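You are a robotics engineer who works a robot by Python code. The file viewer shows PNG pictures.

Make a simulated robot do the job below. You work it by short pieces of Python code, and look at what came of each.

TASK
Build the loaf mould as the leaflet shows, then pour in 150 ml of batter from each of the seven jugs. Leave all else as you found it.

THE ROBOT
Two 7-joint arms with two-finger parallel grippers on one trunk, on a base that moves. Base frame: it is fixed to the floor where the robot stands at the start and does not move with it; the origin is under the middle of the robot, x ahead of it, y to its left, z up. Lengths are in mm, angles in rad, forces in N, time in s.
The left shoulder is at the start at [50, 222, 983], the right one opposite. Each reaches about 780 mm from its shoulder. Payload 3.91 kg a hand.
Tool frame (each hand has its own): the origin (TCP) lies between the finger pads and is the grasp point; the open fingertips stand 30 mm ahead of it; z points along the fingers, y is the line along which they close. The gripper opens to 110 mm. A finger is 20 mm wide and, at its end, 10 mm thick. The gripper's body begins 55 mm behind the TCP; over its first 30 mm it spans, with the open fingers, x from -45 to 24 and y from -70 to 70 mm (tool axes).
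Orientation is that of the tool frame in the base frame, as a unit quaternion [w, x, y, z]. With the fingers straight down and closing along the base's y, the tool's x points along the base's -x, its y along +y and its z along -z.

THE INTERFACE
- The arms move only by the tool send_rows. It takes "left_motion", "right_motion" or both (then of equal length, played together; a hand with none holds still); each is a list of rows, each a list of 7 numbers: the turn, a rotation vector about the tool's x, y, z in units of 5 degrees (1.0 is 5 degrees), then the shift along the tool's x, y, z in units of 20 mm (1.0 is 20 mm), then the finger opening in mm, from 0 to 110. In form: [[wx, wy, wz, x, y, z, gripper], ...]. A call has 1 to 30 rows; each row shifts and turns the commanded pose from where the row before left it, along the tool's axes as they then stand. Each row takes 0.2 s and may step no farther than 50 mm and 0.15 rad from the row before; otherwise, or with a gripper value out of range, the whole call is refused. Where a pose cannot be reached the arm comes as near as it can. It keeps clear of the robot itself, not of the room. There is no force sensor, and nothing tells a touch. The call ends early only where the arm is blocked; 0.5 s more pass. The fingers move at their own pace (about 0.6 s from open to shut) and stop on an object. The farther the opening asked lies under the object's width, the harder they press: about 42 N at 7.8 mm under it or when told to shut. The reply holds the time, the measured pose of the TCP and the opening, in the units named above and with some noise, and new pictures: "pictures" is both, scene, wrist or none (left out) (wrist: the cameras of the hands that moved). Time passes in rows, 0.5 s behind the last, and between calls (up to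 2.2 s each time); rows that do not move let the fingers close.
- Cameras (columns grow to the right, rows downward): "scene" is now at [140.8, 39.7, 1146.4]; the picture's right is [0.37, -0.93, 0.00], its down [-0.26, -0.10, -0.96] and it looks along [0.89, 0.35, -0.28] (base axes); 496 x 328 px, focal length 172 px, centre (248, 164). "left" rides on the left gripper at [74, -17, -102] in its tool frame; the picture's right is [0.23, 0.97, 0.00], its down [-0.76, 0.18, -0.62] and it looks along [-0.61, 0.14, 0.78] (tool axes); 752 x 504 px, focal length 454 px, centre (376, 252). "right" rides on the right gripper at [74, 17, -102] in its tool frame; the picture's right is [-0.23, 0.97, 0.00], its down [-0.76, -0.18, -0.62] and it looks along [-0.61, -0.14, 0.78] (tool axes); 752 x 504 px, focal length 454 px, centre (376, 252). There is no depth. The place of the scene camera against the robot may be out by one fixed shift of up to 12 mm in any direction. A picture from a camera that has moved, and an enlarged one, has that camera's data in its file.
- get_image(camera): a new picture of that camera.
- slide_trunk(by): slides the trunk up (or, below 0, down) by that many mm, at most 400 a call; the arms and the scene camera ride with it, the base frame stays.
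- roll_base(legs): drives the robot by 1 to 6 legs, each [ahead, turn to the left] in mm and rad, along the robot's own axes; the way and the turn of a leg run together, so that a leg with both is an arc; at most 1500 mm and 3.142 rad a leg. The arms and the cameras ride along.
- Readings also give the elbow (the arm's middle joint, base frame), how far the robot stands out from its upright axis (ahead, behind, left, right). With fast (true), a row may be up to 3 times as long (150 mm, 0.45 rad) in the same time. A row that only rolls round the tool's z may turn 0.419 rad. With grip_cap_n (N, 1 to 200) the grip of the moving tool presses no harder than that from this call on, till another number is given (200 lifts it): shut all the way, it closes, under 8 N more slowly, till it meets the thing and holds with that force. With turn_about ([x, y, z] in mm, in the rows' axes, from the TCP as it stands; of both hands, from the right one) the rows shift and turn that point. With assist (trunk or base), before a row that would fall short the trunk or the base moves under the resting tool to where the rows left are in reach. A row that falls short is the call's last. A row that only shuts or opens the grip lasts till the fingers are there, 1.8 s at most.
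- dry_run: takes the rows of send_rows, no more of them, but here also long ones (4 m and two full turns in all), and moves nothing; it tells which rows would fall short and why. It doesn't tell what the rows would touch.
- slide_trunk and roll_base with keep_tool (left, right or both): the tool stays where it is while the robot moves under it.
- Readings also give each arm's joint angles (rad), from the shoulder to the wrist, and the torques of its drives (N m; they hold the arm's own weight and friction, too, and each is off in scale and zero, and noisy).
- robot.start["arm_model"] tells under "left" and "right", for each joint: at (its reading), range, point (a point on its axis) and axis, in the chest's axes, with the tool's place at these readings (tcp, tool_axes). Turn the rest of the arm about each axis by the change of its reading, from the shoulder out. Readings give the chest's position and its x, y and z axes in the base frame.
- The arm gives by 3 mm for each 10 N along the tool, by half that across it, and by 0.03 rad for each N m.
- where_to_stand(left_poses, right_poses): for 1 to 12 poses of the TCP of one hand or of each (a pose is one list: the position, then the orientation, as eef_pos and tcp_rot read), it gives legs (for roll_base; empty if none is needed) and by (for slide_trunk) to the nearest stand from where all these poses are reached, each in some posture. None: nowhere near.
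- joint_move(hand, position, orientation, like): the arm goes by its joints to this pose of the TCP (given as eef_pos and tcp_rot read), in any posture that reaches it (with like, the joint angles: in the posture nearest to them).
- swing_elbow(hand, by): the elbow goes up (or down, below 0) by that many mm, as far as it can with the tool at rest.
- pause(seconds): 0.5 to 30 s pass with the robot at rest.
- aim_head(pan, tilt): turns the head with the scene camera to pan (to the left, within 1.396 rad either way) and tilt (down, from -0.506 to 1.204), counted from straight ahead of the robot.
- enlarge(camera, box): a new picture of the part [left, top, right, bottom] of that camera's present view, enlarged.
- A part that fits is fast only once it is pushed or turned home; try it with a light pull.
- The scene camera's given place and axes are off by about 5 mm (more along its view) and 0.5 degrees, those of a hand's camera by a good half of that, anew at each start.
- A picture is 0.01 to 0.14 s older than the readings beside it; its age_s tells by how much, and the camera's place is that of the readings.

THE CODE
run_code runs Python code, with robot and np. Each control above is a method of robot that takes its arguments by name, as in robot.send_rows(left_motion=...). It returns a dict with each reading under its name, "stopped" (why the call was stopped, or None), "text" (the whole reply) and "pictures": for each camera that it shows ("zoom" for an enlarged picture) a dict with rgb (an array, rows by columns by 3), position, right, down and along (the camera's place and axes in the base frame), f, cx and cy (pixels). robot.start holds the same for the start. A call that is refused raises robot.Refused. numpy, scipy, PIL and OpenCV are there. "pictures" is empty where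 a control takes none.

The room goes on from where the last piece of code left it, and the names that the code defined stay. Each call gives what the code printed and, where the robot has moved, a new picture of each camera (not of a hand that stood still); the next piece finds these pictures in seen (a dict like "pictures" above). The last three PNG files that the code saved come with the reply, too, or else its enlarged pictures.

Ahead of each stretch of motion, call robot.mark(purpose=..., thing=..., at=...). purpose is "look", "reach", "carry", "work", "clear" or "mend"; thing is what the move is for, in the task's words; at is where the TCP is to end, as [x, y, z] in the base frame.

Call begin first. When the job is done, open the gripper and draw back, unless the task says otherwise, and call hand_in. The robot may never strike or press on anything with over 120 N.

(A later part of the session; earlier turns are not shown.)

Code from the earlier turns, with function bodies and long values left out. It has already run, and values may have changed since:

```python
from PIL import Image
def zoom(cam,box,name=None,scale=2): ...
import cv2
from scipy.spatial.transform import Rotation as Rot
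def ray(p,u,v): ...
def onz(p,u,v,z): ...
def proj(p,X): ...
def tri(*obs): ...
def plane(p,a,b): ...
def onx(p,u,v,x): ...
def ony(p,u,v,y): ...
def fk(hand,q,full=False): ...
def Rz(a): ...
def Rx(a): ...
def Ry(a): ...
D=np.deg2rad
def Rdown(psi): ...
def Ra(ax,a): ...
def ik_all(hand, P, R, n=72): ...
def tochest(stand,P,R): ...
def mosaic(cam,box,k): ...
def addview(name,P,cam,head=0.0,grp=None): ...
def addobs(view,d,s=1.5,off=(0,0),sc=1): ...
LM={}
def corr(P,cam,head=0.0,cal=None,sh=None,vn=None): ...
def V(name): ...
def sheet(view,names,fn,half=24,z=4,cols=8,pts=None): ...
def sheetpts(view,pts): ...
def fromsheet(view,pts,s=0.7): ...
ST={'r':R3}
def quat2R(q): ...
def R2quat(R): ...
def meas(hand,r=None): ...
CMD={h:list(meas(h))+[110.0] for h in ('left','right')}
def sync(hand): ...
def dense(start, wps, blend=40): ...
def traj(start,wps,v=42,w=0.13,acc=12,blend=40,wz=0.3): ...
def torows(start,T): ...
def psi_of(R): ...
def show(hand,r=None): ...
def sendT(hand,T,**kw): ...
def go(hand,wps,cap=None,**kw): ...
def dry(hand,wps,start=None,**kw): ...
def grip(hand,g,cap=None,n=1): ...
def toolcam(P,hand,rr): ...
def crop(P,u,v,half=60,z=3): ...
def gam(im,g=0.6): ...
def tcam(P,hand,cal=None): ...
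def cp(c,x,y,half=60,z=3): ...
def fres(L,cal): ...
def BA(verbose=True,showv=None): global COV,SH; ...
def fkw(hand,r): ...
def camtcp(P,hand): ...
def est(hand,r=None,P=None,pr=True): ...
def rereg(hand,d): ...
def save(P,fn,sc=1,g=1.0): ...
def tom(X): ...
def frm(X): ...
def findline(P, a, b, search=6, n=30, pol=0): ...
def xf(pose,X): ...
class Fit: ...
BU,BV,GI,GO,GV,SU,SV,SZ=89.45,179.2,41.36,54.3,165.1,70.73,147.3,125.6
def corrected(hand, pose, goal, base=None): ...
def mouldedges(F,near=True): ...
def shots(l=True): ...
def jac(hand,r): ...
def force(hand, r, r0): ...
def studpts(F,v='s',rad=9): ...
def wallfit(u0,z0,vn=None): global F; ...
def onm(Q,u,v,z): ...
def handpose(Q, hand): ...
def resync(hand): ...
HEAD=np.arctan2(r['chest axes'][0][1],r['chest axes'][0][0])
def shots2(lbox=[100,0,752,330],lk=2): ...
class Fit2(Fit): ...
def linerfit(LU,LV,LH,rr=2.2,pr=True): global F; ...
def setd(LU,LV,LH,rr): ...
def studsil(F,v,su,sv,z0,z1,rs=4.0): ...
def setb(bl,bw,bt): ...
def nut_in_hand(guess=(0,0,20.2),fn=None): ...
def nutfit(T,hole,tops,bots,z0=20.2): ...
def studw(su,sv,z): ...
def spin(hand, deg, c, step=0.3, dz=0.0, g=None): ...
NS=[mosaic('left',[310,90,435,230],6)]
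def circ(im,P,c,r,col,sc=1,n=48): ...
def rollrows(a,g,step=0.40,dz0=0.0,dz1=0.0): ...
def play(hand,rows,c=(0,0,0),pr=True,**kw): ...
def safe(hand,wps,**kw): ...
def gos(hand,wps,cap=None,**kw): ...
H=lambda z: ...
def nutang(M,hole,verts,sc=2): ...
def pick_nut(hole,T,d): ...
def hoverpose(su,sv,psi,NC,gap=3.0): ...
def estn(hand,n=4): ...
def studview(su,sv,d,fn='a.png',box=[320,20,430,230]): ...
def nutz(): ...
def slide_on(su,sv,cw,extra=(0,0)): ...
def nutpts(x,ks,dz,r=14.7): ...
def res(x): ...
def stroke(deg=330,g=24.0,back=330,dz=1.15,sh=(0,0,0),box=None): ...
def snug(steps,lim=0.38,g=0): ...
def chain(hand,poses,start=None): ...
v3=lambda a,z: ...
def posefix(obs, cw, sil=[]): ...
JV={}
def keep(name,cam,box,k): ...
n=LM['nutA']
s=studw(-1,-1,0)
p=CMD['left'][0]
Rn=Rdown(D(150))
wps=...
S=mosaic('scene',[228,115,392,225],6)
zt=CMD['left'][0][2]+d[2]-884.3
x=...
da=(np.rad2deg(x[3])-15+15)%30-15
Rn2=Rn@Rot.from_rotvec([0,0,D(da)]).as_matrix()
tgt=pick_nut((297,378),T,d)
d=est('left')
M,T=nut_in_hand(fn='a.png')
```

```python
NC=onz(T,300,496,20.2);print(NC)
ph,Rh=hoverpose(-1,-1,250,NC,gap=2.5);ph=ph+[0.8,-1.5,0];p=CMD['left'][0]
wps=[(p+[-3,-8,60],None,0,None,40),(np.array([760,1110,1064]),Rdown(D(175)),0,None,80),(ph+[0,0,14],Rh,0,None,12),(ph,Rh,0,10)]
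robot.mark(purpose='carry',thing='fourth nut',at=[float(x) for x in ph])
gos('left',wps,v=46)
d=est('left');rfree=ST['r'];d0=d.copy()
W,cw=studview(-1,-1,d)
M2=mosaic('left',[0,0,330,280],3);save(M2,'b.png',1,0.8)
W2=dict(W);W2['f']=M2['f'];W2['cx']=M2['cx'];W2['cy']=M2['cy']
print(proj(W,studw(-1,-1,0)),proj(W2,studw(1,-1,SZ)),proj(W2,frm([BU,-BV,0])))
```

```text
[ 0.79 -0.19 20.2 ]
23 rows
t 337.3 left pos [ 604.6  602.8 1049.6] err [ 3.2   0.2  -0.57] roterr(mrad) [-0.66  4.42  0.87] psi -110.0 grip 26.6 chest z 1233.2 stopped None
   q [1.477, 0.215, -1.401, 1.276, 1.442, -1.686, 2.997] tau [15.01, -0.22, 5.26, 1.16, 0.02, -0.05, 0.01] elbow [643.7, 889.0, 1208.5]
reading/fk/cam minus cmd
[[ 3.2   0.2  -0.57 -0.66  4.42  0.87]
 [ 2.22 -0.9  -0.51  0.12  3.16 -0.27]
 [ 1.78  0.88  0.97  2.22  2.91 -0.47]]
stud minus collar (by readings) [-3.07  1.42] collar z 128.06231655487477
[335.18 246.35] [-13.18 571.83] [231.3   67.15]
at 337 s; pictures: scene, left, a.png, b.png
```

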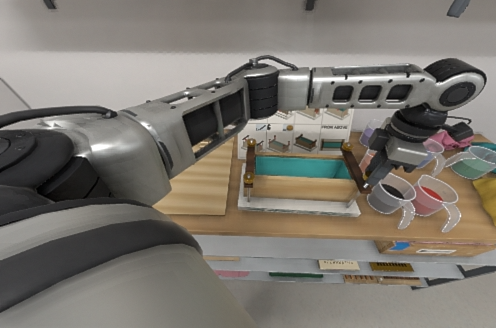

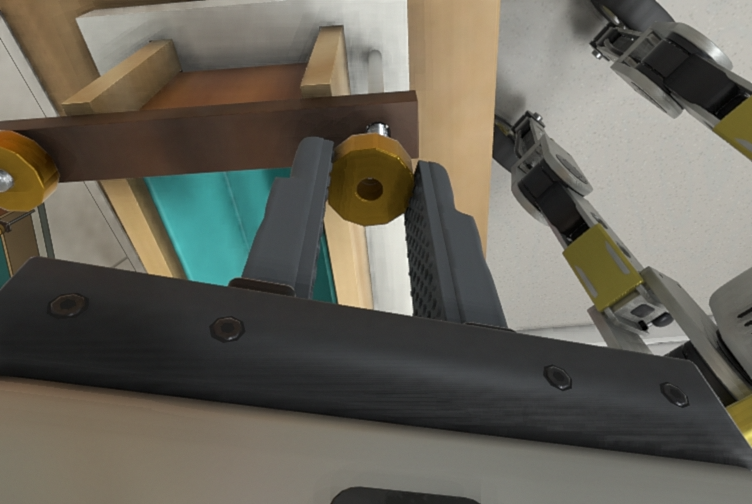

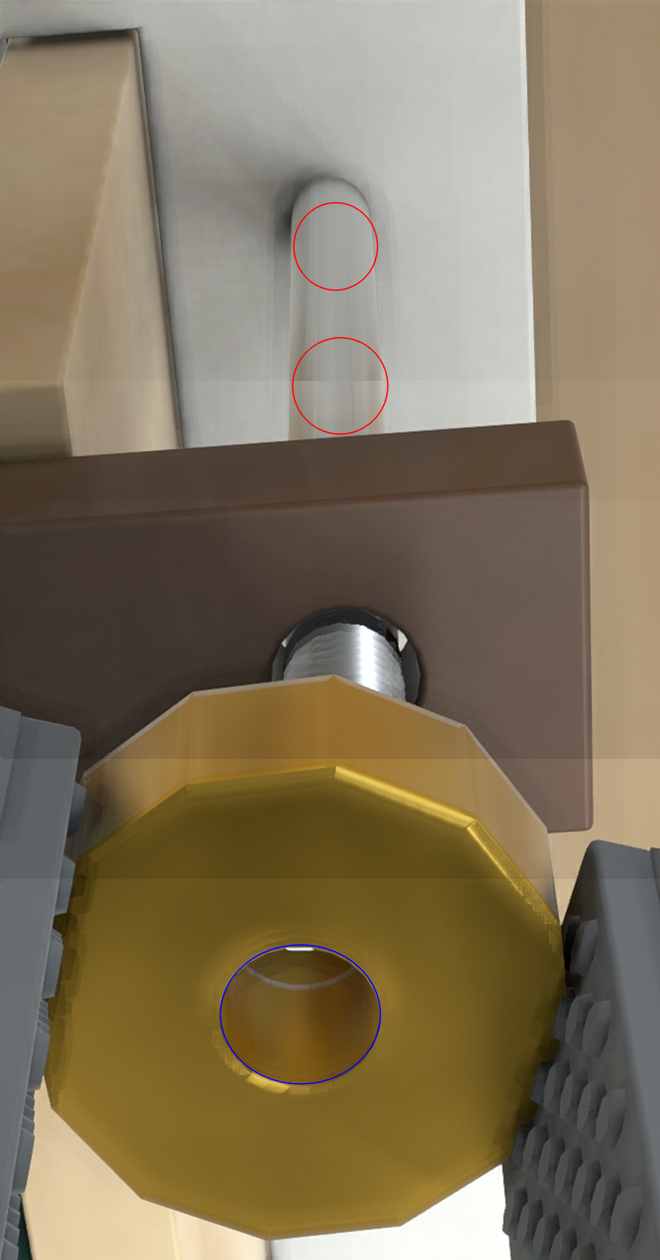

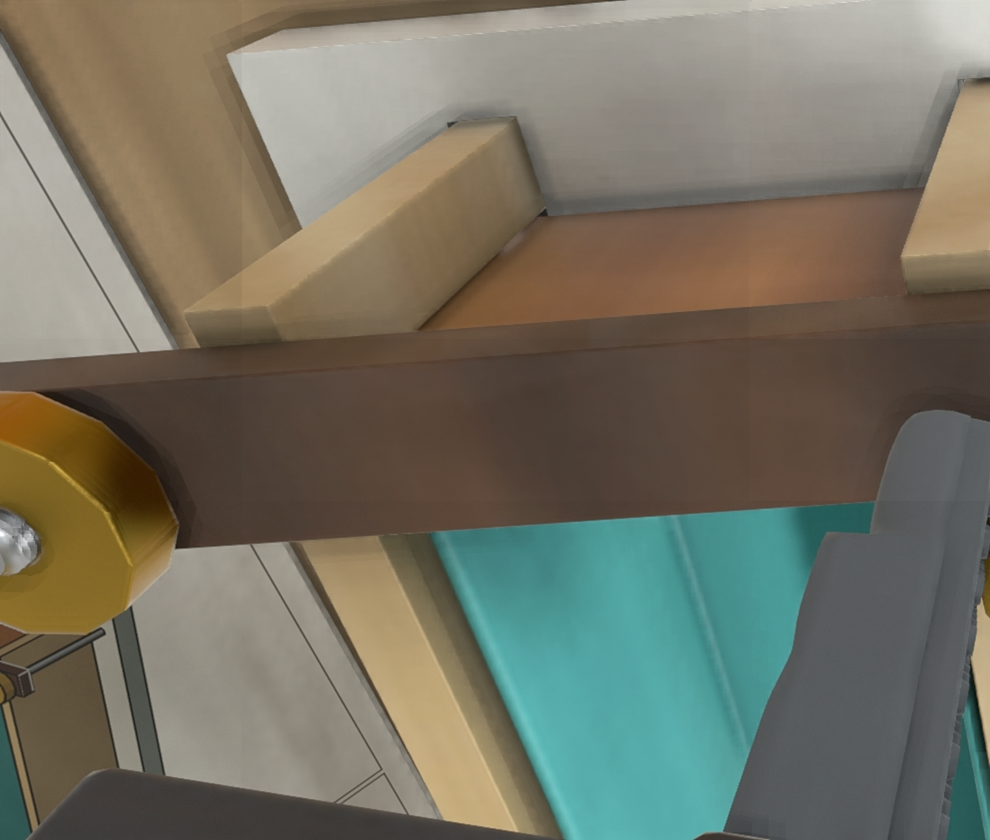

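```python
x=posefix([(W,studw(-1,-1,0),(331,221),2.5),(W2,frm([BU,-BV,0]),(228,54),2.5)],cw,[(W,studw(-1,-1,108),(344,680))])
e=(studw(-1,-1,0)-cw-x[:3]);e[2]=0;print('stud minus collar',e);XO=x[:3].copy()
p,R,g=CMD['left'];R2_=R@Rot.from_rotvec([0,0,D(6)]).as_matrix()
tgt=p+e+[0,0,-1.0]+(R-R2_)@np.array([NC[0],NC[1],0])
robot.mark(purpose='carry',thing='fourth nut',at=[float(v) for v in tgt])
gos('left',[(tgt,R2_,0)],v=3,acc=4,w=0.06)
d=est('left');d0=d.copy();rfree=ST['r'];W,cw=studview(-1,-1,d+np.concatenate([XO,[0,0,0]]));print(proj(W,studw(-1,-1,0)),proj(W,studw(-1,-1,108)))
```

```text
hand off by [-0.19  2.07  0.79  0.07 -0.54 -0.35] sd [0.12 0.42 0.72 2.47 1.65 1.91] res [ 0.12  0.15 -0.34 -0.05  0.03]
stud minus collar [-2.89 -0.66  0.  ]
2 rows
t 338.1 left pos [ 601.6  600.7 1049. ] err [ 3.01 -1.23 -0.17] roterr(mrad) [2.33 3.81 4.64] psi -115.7 grip 26.6 chest z 1233.2 stopped None
   q [1.475, 0.208, -1.403, 1.272, 1.44, -1.684, 2.902] tau [14.86, -0.57, 4.99, 1.09, 0.0, -0.02, 0.01] elbow [643.2, 884.0, 1209.5]
reading/fk/cam minus cmd
[[ 3.01 -1.23 -0.17  2.33  3.81  4.64]
 [ 3.08 -1.76 -1.07  0.99  2.99  6.47]
 [ 3.39 -0.33  1.48  2.55  2.34  4.63]]
stud minus collar (by readings) [-0.78  1.12] collar z 127.97099105469465
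[312.11 243.82] [316.86 736.14]
at 338 s; pictures: scene, left, a.png
```

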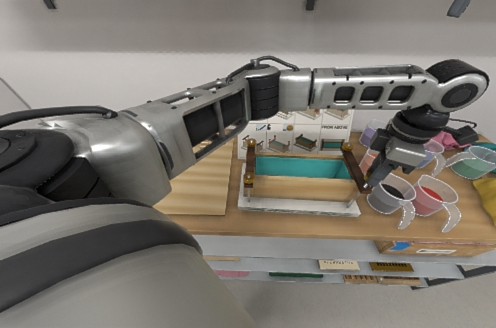

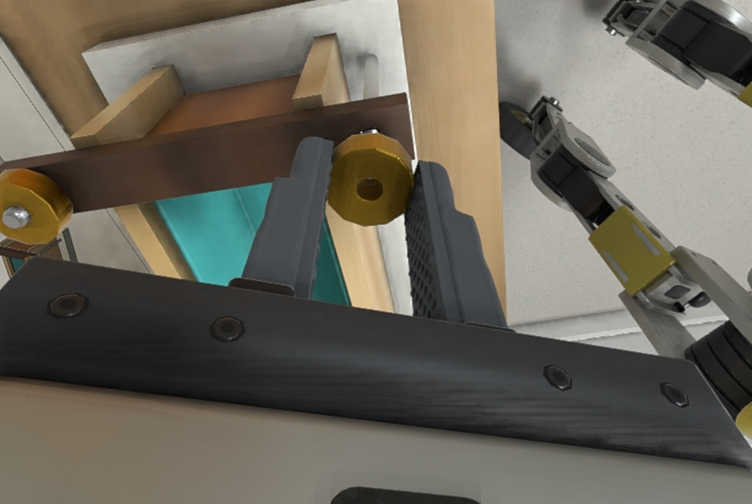

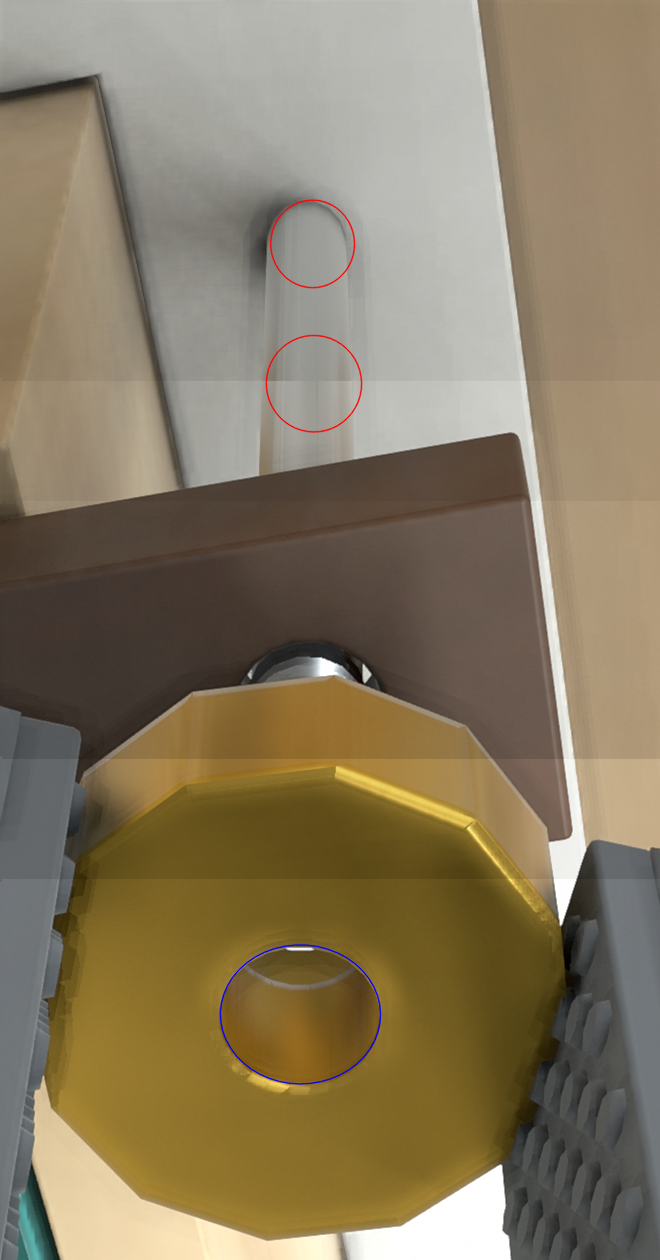

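```python
p,R,g=CMD['left']
e=np.array([-0.25,1.0,0]);tgt=p+e+[0,0,-11.3]
robot.mark(purpose='work',thing='fourth nut on near-right stud',at=[float(v) for v in tgt])
gos('left',[(p+e+[0,0,-1.5],R,0,3,0.5),(tgt,R,0,3.5)],v=4,acc=4)
nutz();d=est('left');W,cw=studview(-1,-1,d+np.concatenate([XO,[0,0,0]]));print(proj(W,studw(-1,-1,0)))
```

```text
4 rows
t 339.4 left pos [ 601.4  601.9 1038.3] err [ 3.06 -1.03  0.43] roterr(mrad) [-2.76  0.64  4.64] psi -115.7 grip 26.6 chest z 1233.2 stopped None
   q [1.456, 0.215, -1.408, 1.285, 1.424, -1.667, 2.906] tau [14.83, -1.05, 5.0, 0.68, 0.0, -0.11, 0.01] elbow [646.0, 887.8, 1205.7]
collar bottom 116.4 (bar top 104.8) give [-0.1   0.25  0.56 -4.22 -2.49 -0.34]
F [ 0.78 -3.88  0.16] M [0.82, 0.14, -0.0]
reading/fk/cam minus cmd
[[ 3.06 -1.03  0.43 -2.76  0.64  4.64]
 [ 2.8  -1.67  0.59 -3.39  1.17  5.84]
 [ 3.32  0.14  0.89 -0.65 -0.12  4.23]]
stud minus collar (by readings) [-0.52  0.02] collar z 117.23166453951808
[311.38 271.27]
at 339 s; pictures: scene, left, a.png
```

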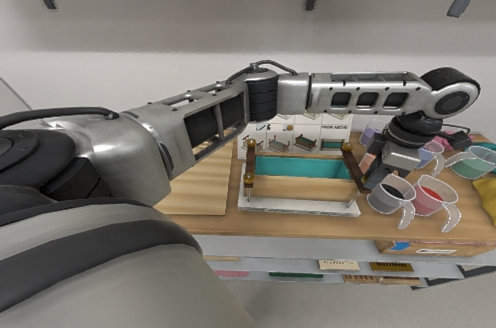

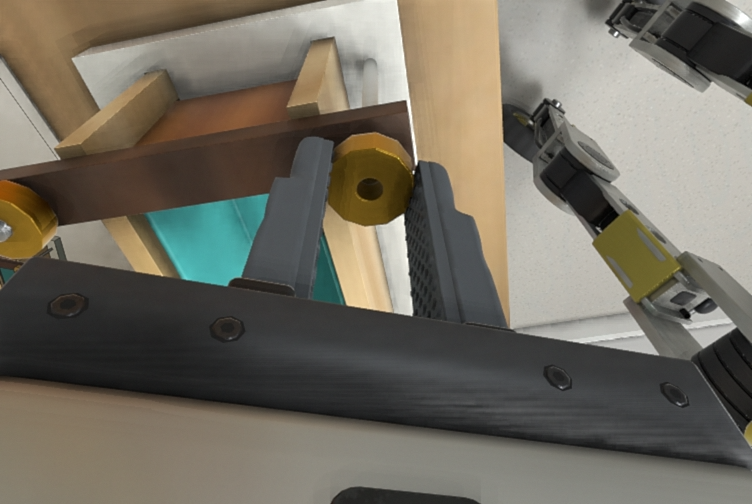

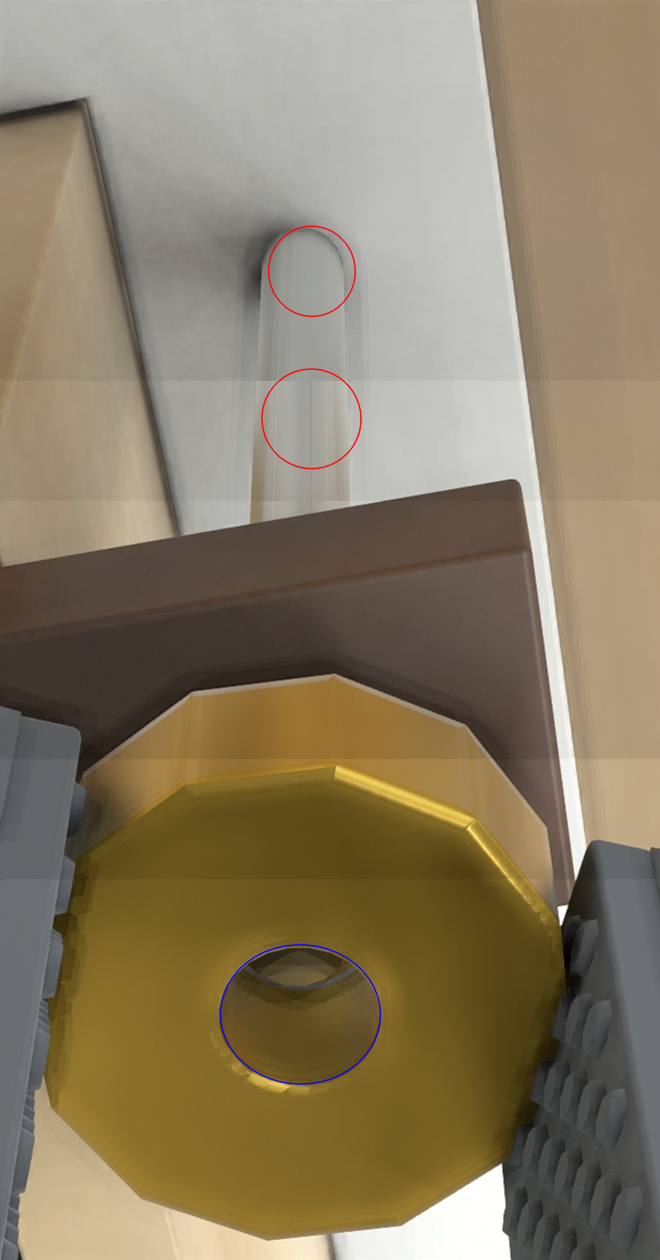

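```python
p,R,g=CMD['left']
tgt=p+[0.3,-0.1,-11.0]
robot.mark(purpose='work',thing='fourth nut on near-right stud',at=[float(v) for v in tgt])
gos('left',[(tgt,R,0,4)],v=4,acc=4)
nutz();NS.append(mosaic('left',[310,90,435,230],6));save(NS[-1],'a.png',0.75,0.8)
print(robot.dry_run(left_motion=[[0,0,11,0,0,0,0]]*6)['text'])
```

```text
4 rows
t 340.4 left pos [ 601.8  601.8 1029. ] err [ 3.16 -1.03  2.13] roterr(mrad) [-4.45 -0.42  2.94] psi -115.8 grip 26.6 chest z 1233.3 stopped None
   q [1.438, 0.215, -1.415, 1.285, 1.41, -1.651, 2.904] tau [12.24, -1.1, 3.7, 0.8, 0.3, -0.4, 0.02] elbow [644.2, 888.2, 1197.5]
collar bottom 107.7 (bar top 104.8) give [-0.77  0.06  2.8  -6.16 -2.34 -1.29]
F [-0.4  -2.11 -4.32] M [0.82, 0.16, 0.01]
every row is in reach
at 340 s; pictures: scene, left, a.png
```

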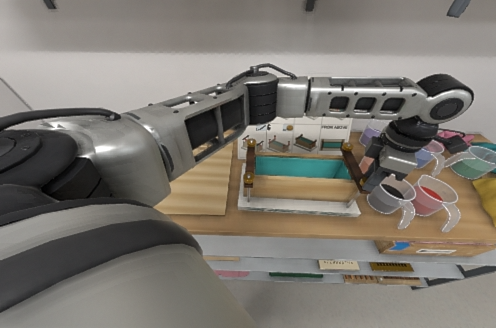

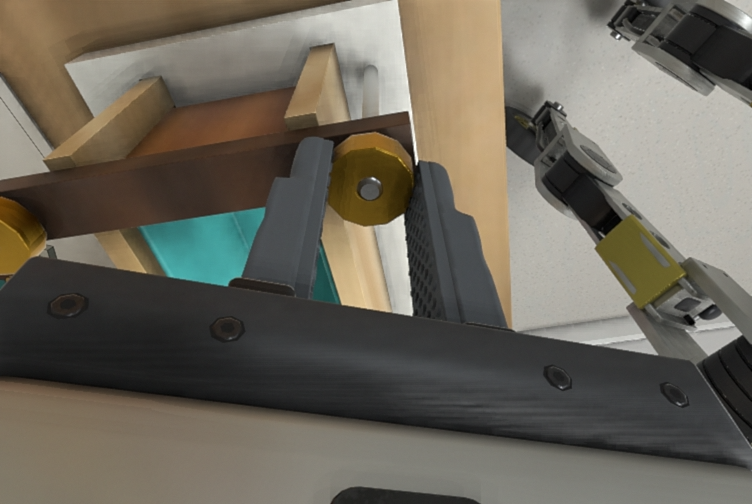

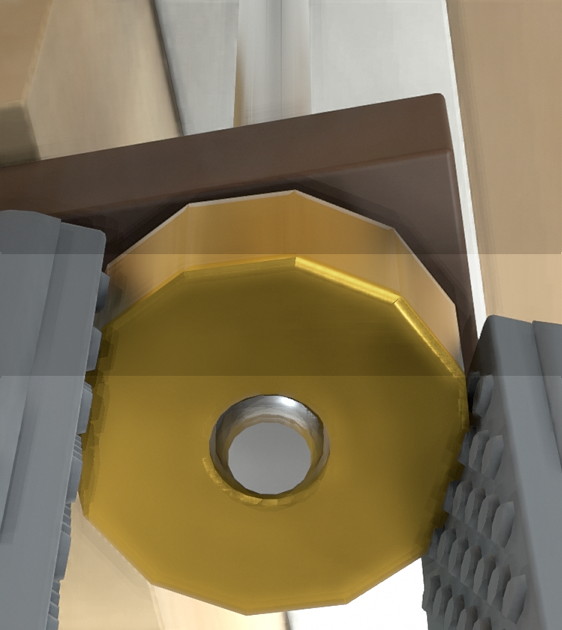

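```python
NT=[0.7,-0.2,0]
robot.mark(purpose='work',thing='fourth nut on near-right stud',at=[601.5,601.8,1027])
play('left',rollrows(D(330),0,dz0=0.0,dz1=-0.9),NT);nutz()
NS.append(mosaic('left',[310,90,435,230],6));save(NS[-1],'c.png',0.75,0.8)
keep('l3','left',[0,0,752,260],2)
t=robot.dry_run(left_motion=[[0,0,-11,0,0,0,38]]*6)['text'];assert t.startswith('every'),t
stroke(box=[320,125,392,205])
```

```text
t 343.9 left pos [ 600.7  601.  1027.6] err [ 2.43 -1.8  -0.17] roterr(mrad) [-1.36 -1.46 -1.95] psi -86.1 grip 27.2 chest z 1229.3 stopped None
   q [1.539, 0.218, -1.559, 1.283, 1.538, -1.566, -2.85] tau [14.15, -1.0, 4.92, 0.22, 0.03, -0.2, -0.02] elbow [646.3, 886.3, 1216.8]
collar bottom 106.6 (bar top 104.8) give [ 0.04 -0.03  0.84 -2.68 -4.62 -6.65]
F [ 2.07 -6.31 -0.86] M [1.37, 0.4, -0.03]
t 352.1 left pos [ 601.7  601.  1026.8] err [ 3.43 -1.8   0.18] roterr(mrad) [-4.19 -1.56  3.7 ] psi -85.8 grip 28.5 chest z 1237.4 stopped None
   q [1.51, 0.22, -1.546, 1.283, 1.508, -1.562, -2.847] tau [14.95, -0.9, 5.29, 0.65, 0.0, -0.07, -0.01] elbow [648.1, 889.5, 1217.2]
collar bottom 104.8 (bar top 104.8) give [ 0.17  0.19  0.22 -5.37 -4.84 -2.38]
F [ 1.05 -3.64  0.46] M [0.73, 0.2, -0.02]
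at 352 s; pictures: scene, left, c.png, a.png, b.png
```

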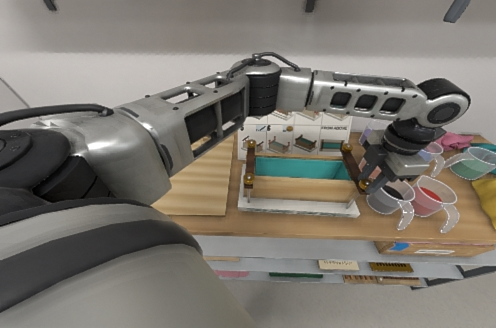

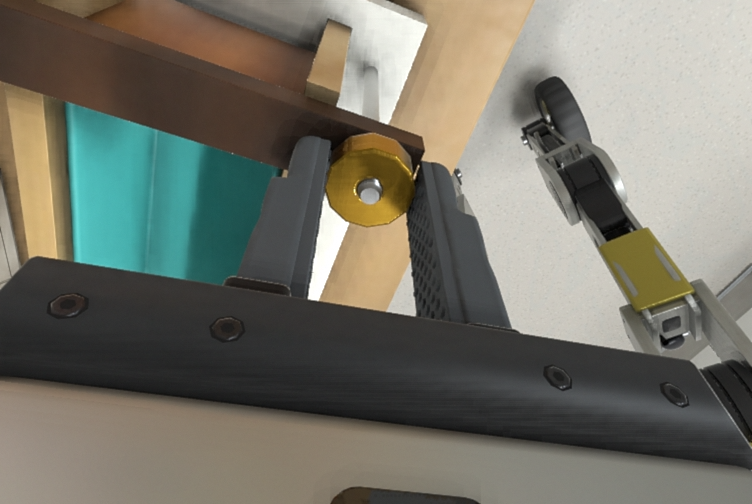

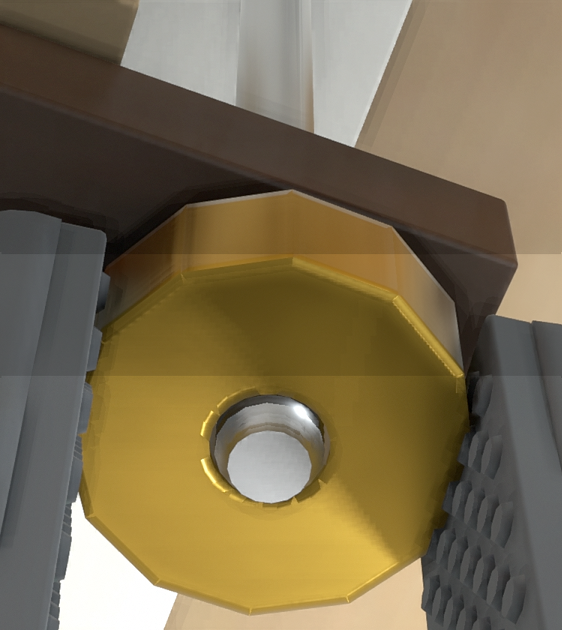

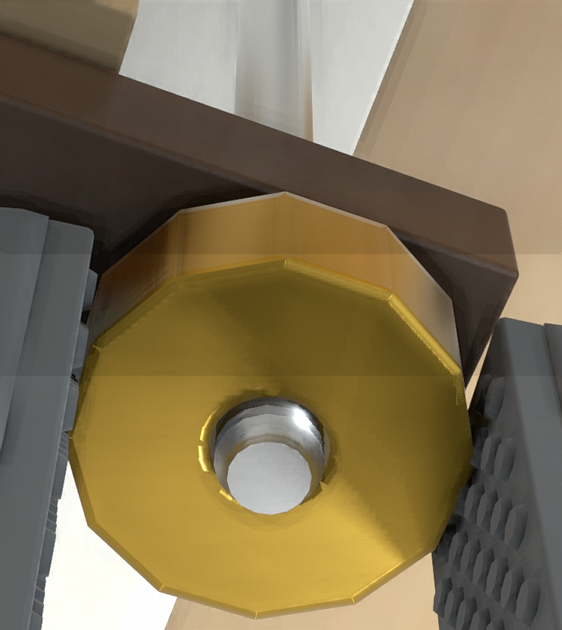

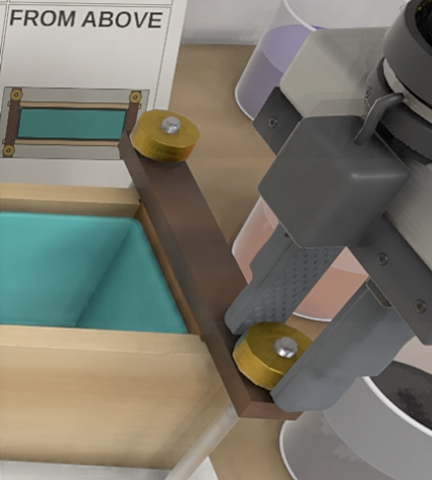

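```python
robot.mark(purpose='work',thing='fourth nut on near-right stud',at=[601.5,601.8,1025])
t=robot.dry_run(left_motion=[[0,0,-11,0,0,0,38]]*6)['text'];assert t.startswith('every'),t
stroke(box=[320,125,392,205])
play('left',[[0,0,0,0,0,0,38]]+rollrows(-D(240),38)+[[0,0,0,0,0,0,0]],NT,pr=False)
snug([100,30,25,20,20,20],lim=0.42);nutz()
keep('l4','left',[380,0,752,330],3);save(JV['l4'],'c.png',1,0.8)
NS.append(mosaic('left',[310,90,435,230],6));save(NS[-1],'a.png',0.75,0.8)
S=mosaic('scene',[228,125,392,222],6);save(S,'b.png',1,0.7)
```

```text
t 360.3 left pos [ 601.7  602.3 1025.2] err [ 3.43 -0.5  -0.27] roterr(mrad) [ 2.83  0.1  -0.48] psi -86.0 grip 28.6 chest z 1238.4 stopped None
   q [1.501, 0.215, -1.543, 1.274, 1.503, -1.567, -2.855] tau [15.11, -1.48, 5.58, 0.48, -0.16, 0.37, -0.01] elbow [644.0, 888.3, 1221.0]
collar bottom 103.5 (bar top 104.8) give [-0.37  0.59 -0.02  1.23 -2.73 -6.75]
F [ 1.26 -6.8  -0.05] M [0.87, 0.18, -0.02]
100 tau7 -0.38 grip 26.9 q7 -0.396
130 tau7 -0.49 grip 28.6 q7 -0.922
collar bottom 103.9 (bar top 104.8) give [-0.79  0.89  0.45 -0.52  0.94 10.97]
F [ 2.21 -2.39  0.1 ] M [0.1, 0.11, -0.5]
at 366 s; pictures: scene, left, c.png, a.png, b.png
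```

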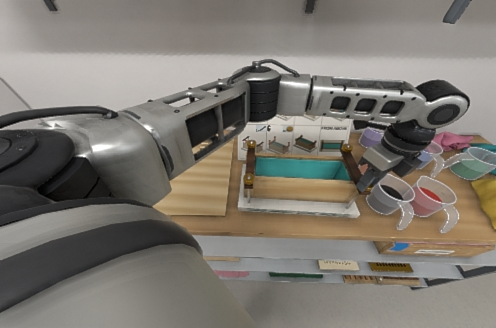

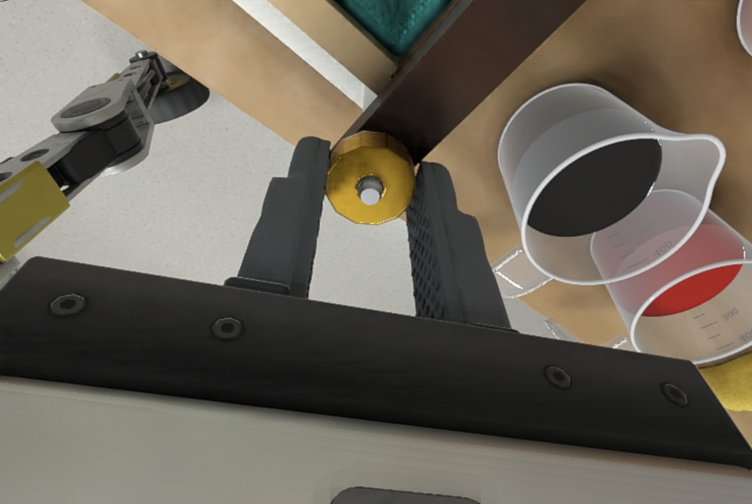

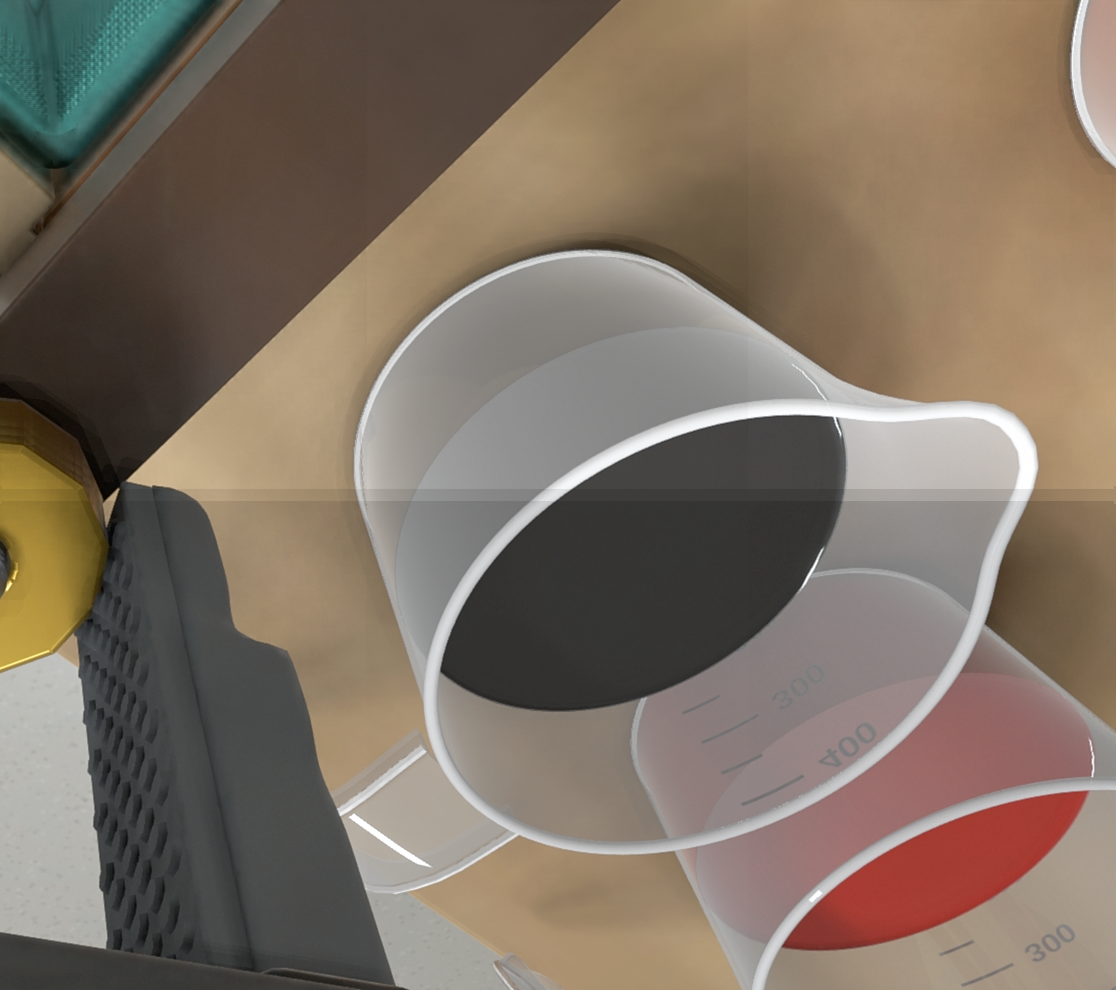

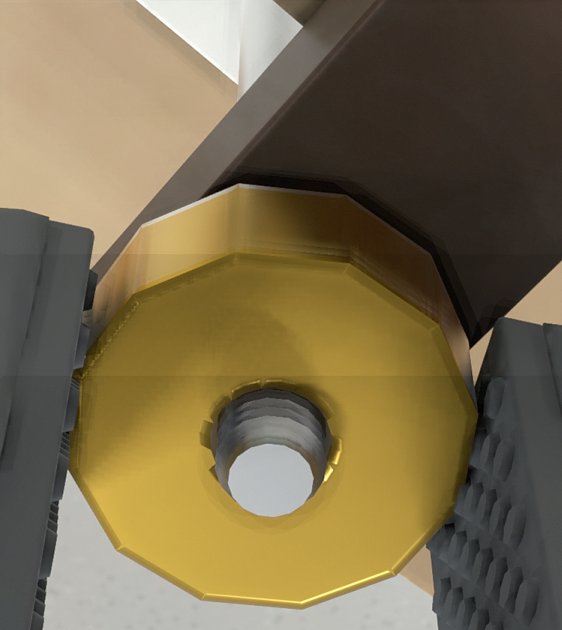

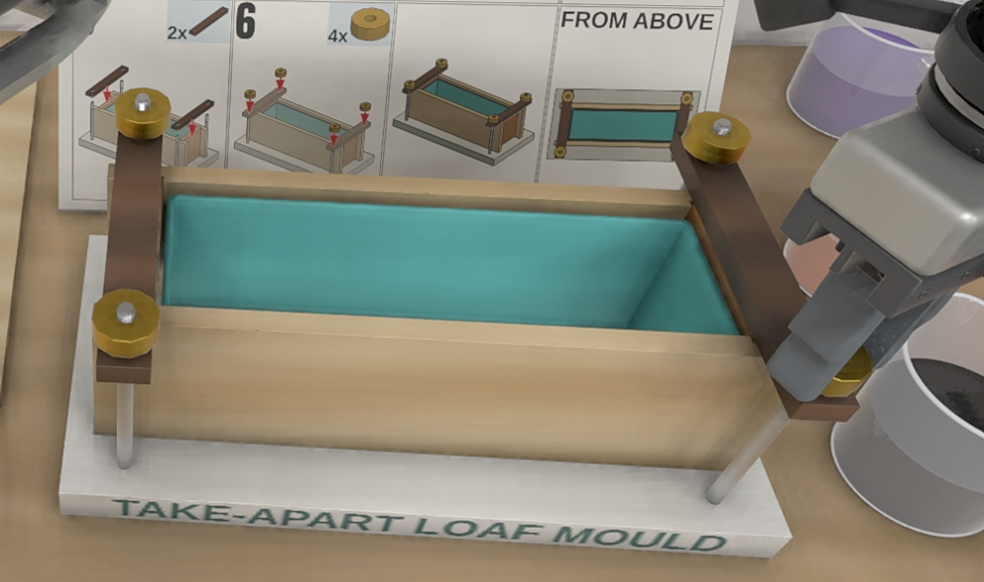

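```python
keep('l4','left',[480,60,752,390],5);HP={'l4':handpose(JV['l4'],'left')}
snug([12],lim=0.55)
keep('l5','left',[480,0,752,390],4)
p,R,g=CMD['left'];print(psi_of(R))
robot.mark(purpose='reach',thing='third nut',at=[742.8,594.5,1026])
grip('left',42)
ps0=psi_of(R)
R1=Rdown(D(120));t1=np.array([742.3,594.7,1025.3])
wps=[(p+[0,0,28],None,42,None,14),(t1+[0,0,28],R1,42,None,14),(t1,R1,42,10)]
gos('left',wps,w=0.14)
d=est('left');d0=d.copy();rfree=ST['r']
NS.append(mosaic('left',[310,90,435,230],6));save(NS[-1],'a.png',0.75,0.8)
```

```text
12 tau7 -0.2 grip 29.3 q7 -1.136
12.000000000000032
t 367.7 left pos [ 601.1  601.  1024.8] err [ 3.23 -0.77 -0.67] roterr(mrad) [-2.41  3.77  0.84] psi 12.0 grip 41.7 chest z 1239.1 stopped None
   q [1.47, 0.216, -1.491, 1.279, 1.463, -1.593, -1.145] tau [15.09, -0.39, 5.05, 0.38, 0.03, -0.11, -0.02] elbow [642.3, 886.6, 1208.9]
20 rows
t 372.2 left pos [ 745.2  594.1 1027.2] err [ 2.9 -0.6  1.9] roterr(mrad) [-0.73  2.73 -1.76] psi 119.9 grip 41.7 chest z 1238.6 stopped None
   q [1.503, 0.075, -1.463, 0.532, 1.452, -1.564, 0.138] tau [17.62, -0.15, 2.54, 1.0, 0.04, -0.11, 0.05] elbow [618.9, 852.0, 1219.0]
reading/fk/cam minus cmd
[[ 2.9  -0.6   1.9  -0.73  2.73 -1.76]
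 [ 3.44 -0.85  1.08 -1.78  3.29  1.84]
 [ 2.06 -1.02  1.5  -3.64  1.89 -1.25]]
at 372 s; pictures: scene, left, a.png
```

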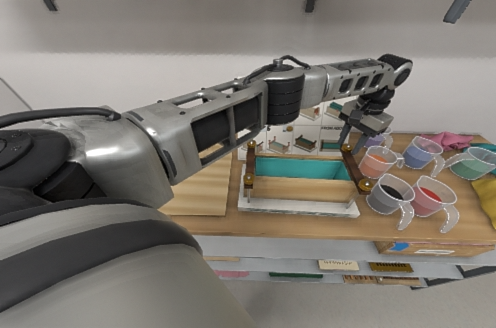

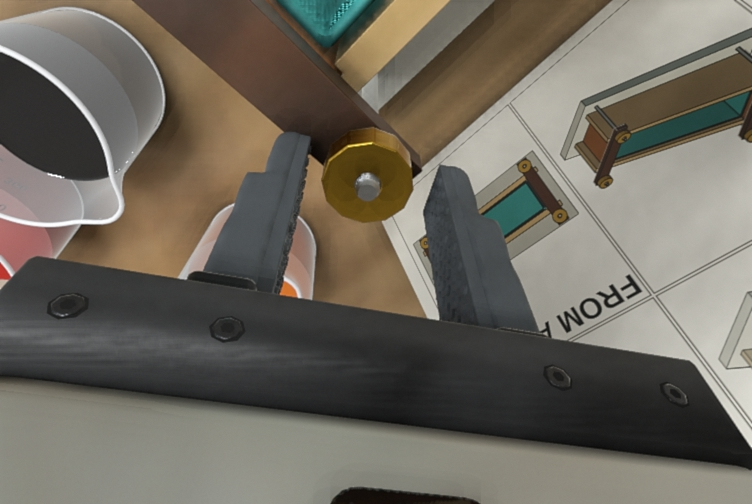

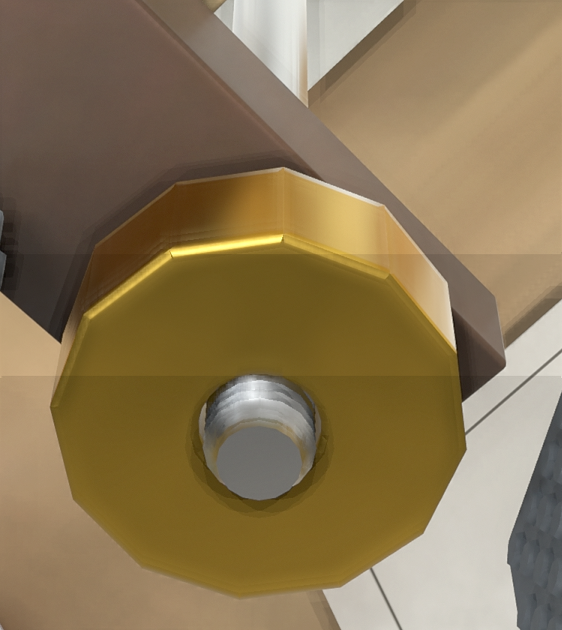

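```python
keep('l6','left',[0,0,340,300],4)
NT=[0.5,-0.1,0]
robot.mark(purpose='work',thing='third nut on far-right stud',at=[743,594.5,1026])
play('left',[[0,0,0,0.7/20,-1.0/20,0.8/20,34],[0,0,0,0,0,0,0]],NT,pr=False)
tot=0
for i,s_ in enumerate([70,35,25,20,20]):
    snug([s_],lim=0.42);tot+=s_
    t=ST['r']['left_joint torques'][6];keep('l7_%d'%i,'left',[0,0,752,380],3)
    if t<-0.44 or ST['r']['left_joint angles'][6]<-2.6: break
nutz()
NS.append(mosaic('left',[310,90,435,230],6));save(NS[-1],'a.png',0.75,0.8)
```

```text
70 tau7 -0.15 grip 28.6 q7 -1.072
35 tau7 -0.21 grip 28.6 q7 -1.674
25 tau7 -0.25 grip 28.9 q7 -2.103
20 tau7 -0.37 grip 28.9 q7 -2.447
20 tau7 -0.29 grip 28.8 q7 -2.805
collar bottom 102.7 (bar top 104.8) give [-1.01  0.62 -1.25  1.49 -0.78  9.38]
F [ 7.52 -8.28 -0.65] M [1.68, 1.01, -0.34]
at 378 s; pictures: scene, left, a.png
```

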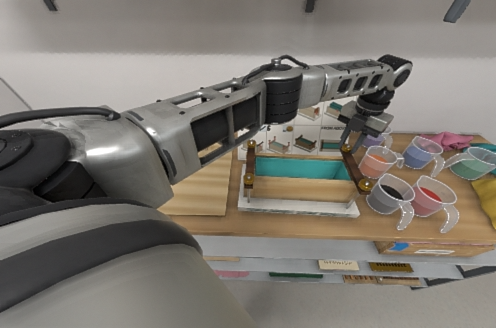

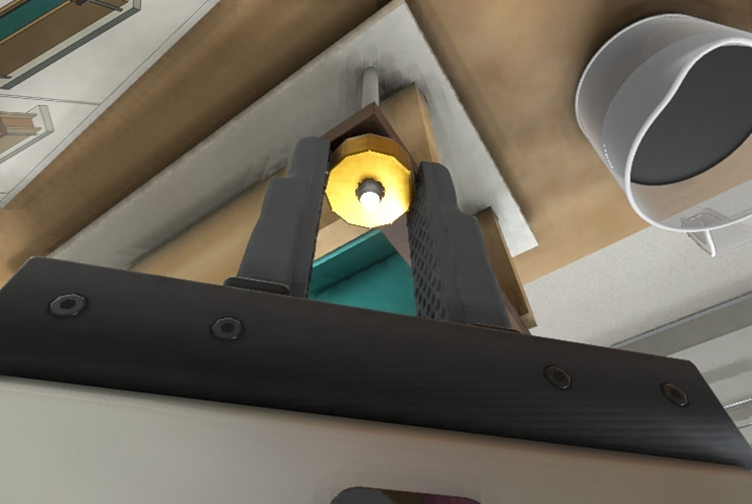

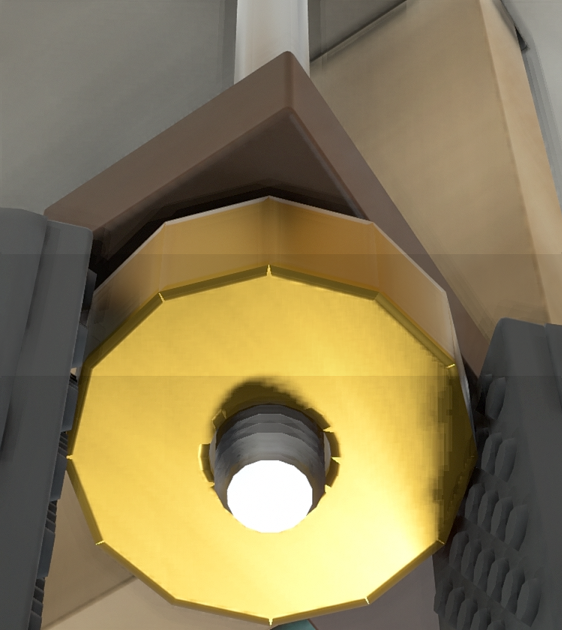

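```python
ims=[gam(JV['l7_%d'%i]['rgb'],0.8)[360:720,940:1280] for i in range(5)]
Image.fromarray(np.hstack(ims)).save('a.png')
im=np.vstack([np.hstack([cv2.resize(gam(JV['l7_%d'%i]['rgb'],0.8),None,fx=0.33,fy=0.33,interpolation=cv2.INTER_AREA) for i in pr]) for pr in ((0,1),(2,3))])
Image.fromarray(im).save('b.png')
```

```text
at 378 s; pictures: a.png, b.png
```

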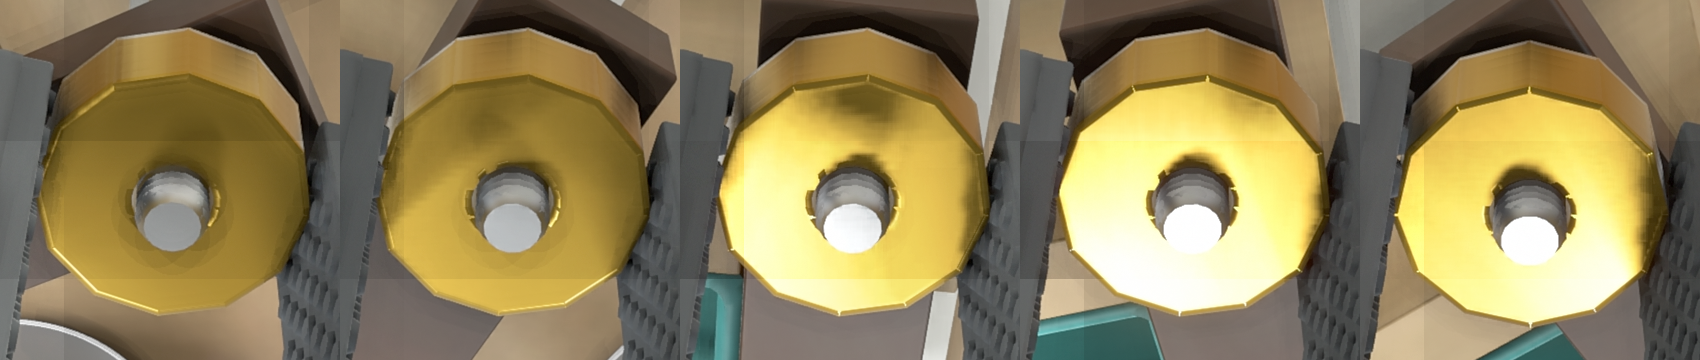

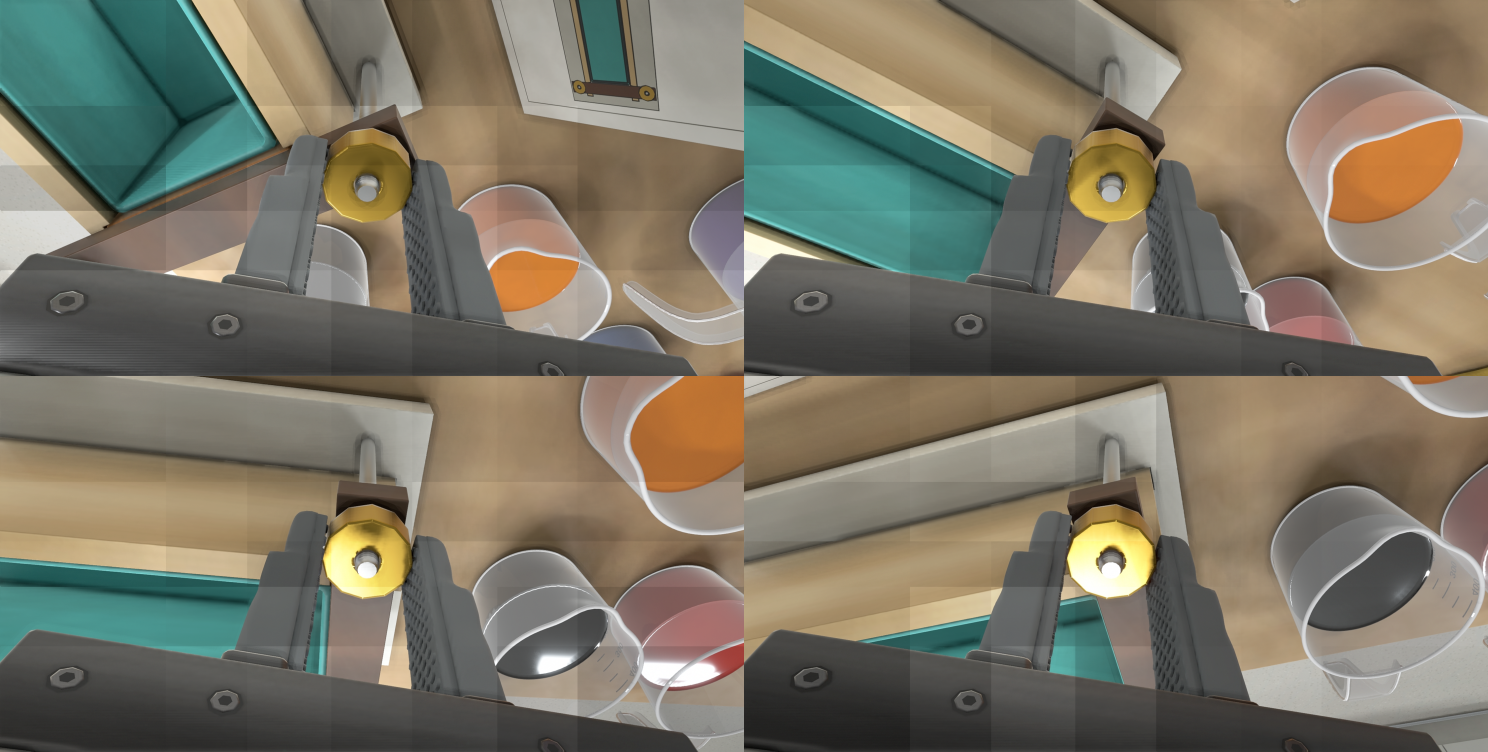

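```python
keep('l8','left',[560,0,752,270],5)
save(JV['l4'],'a.png',0.8,0.9)
print({k:JV[k]['rgb'].shape for k in JV})
P=JV['l7_1'];Image.fromarray(gam(P['rgb'],0.9)[150:900,1600:2256]).resize((1312,1500),Image.LANCZOS).save('b.png')
```

```text
{'l1': (920, 768, 3), 'l2': (1080, 808, 3), 'l3': (520, 1504, 3), 'l4': (1650, 1360, 3), 'l5': (1560, 1088, 3), 'l6': (1200, 1360, 3), 'l7_0': (1140, 2256, 3), 'l7_1': (1140, 2256, 3), 'l7_2': (1140, 2256, 3), 'l7_3': (1140, 2256, 3), 'l7_4': (1140, 2256, 3), 'l8': (1350, 960, 3)}
at 378 s; pictures: a.png, b.png
```

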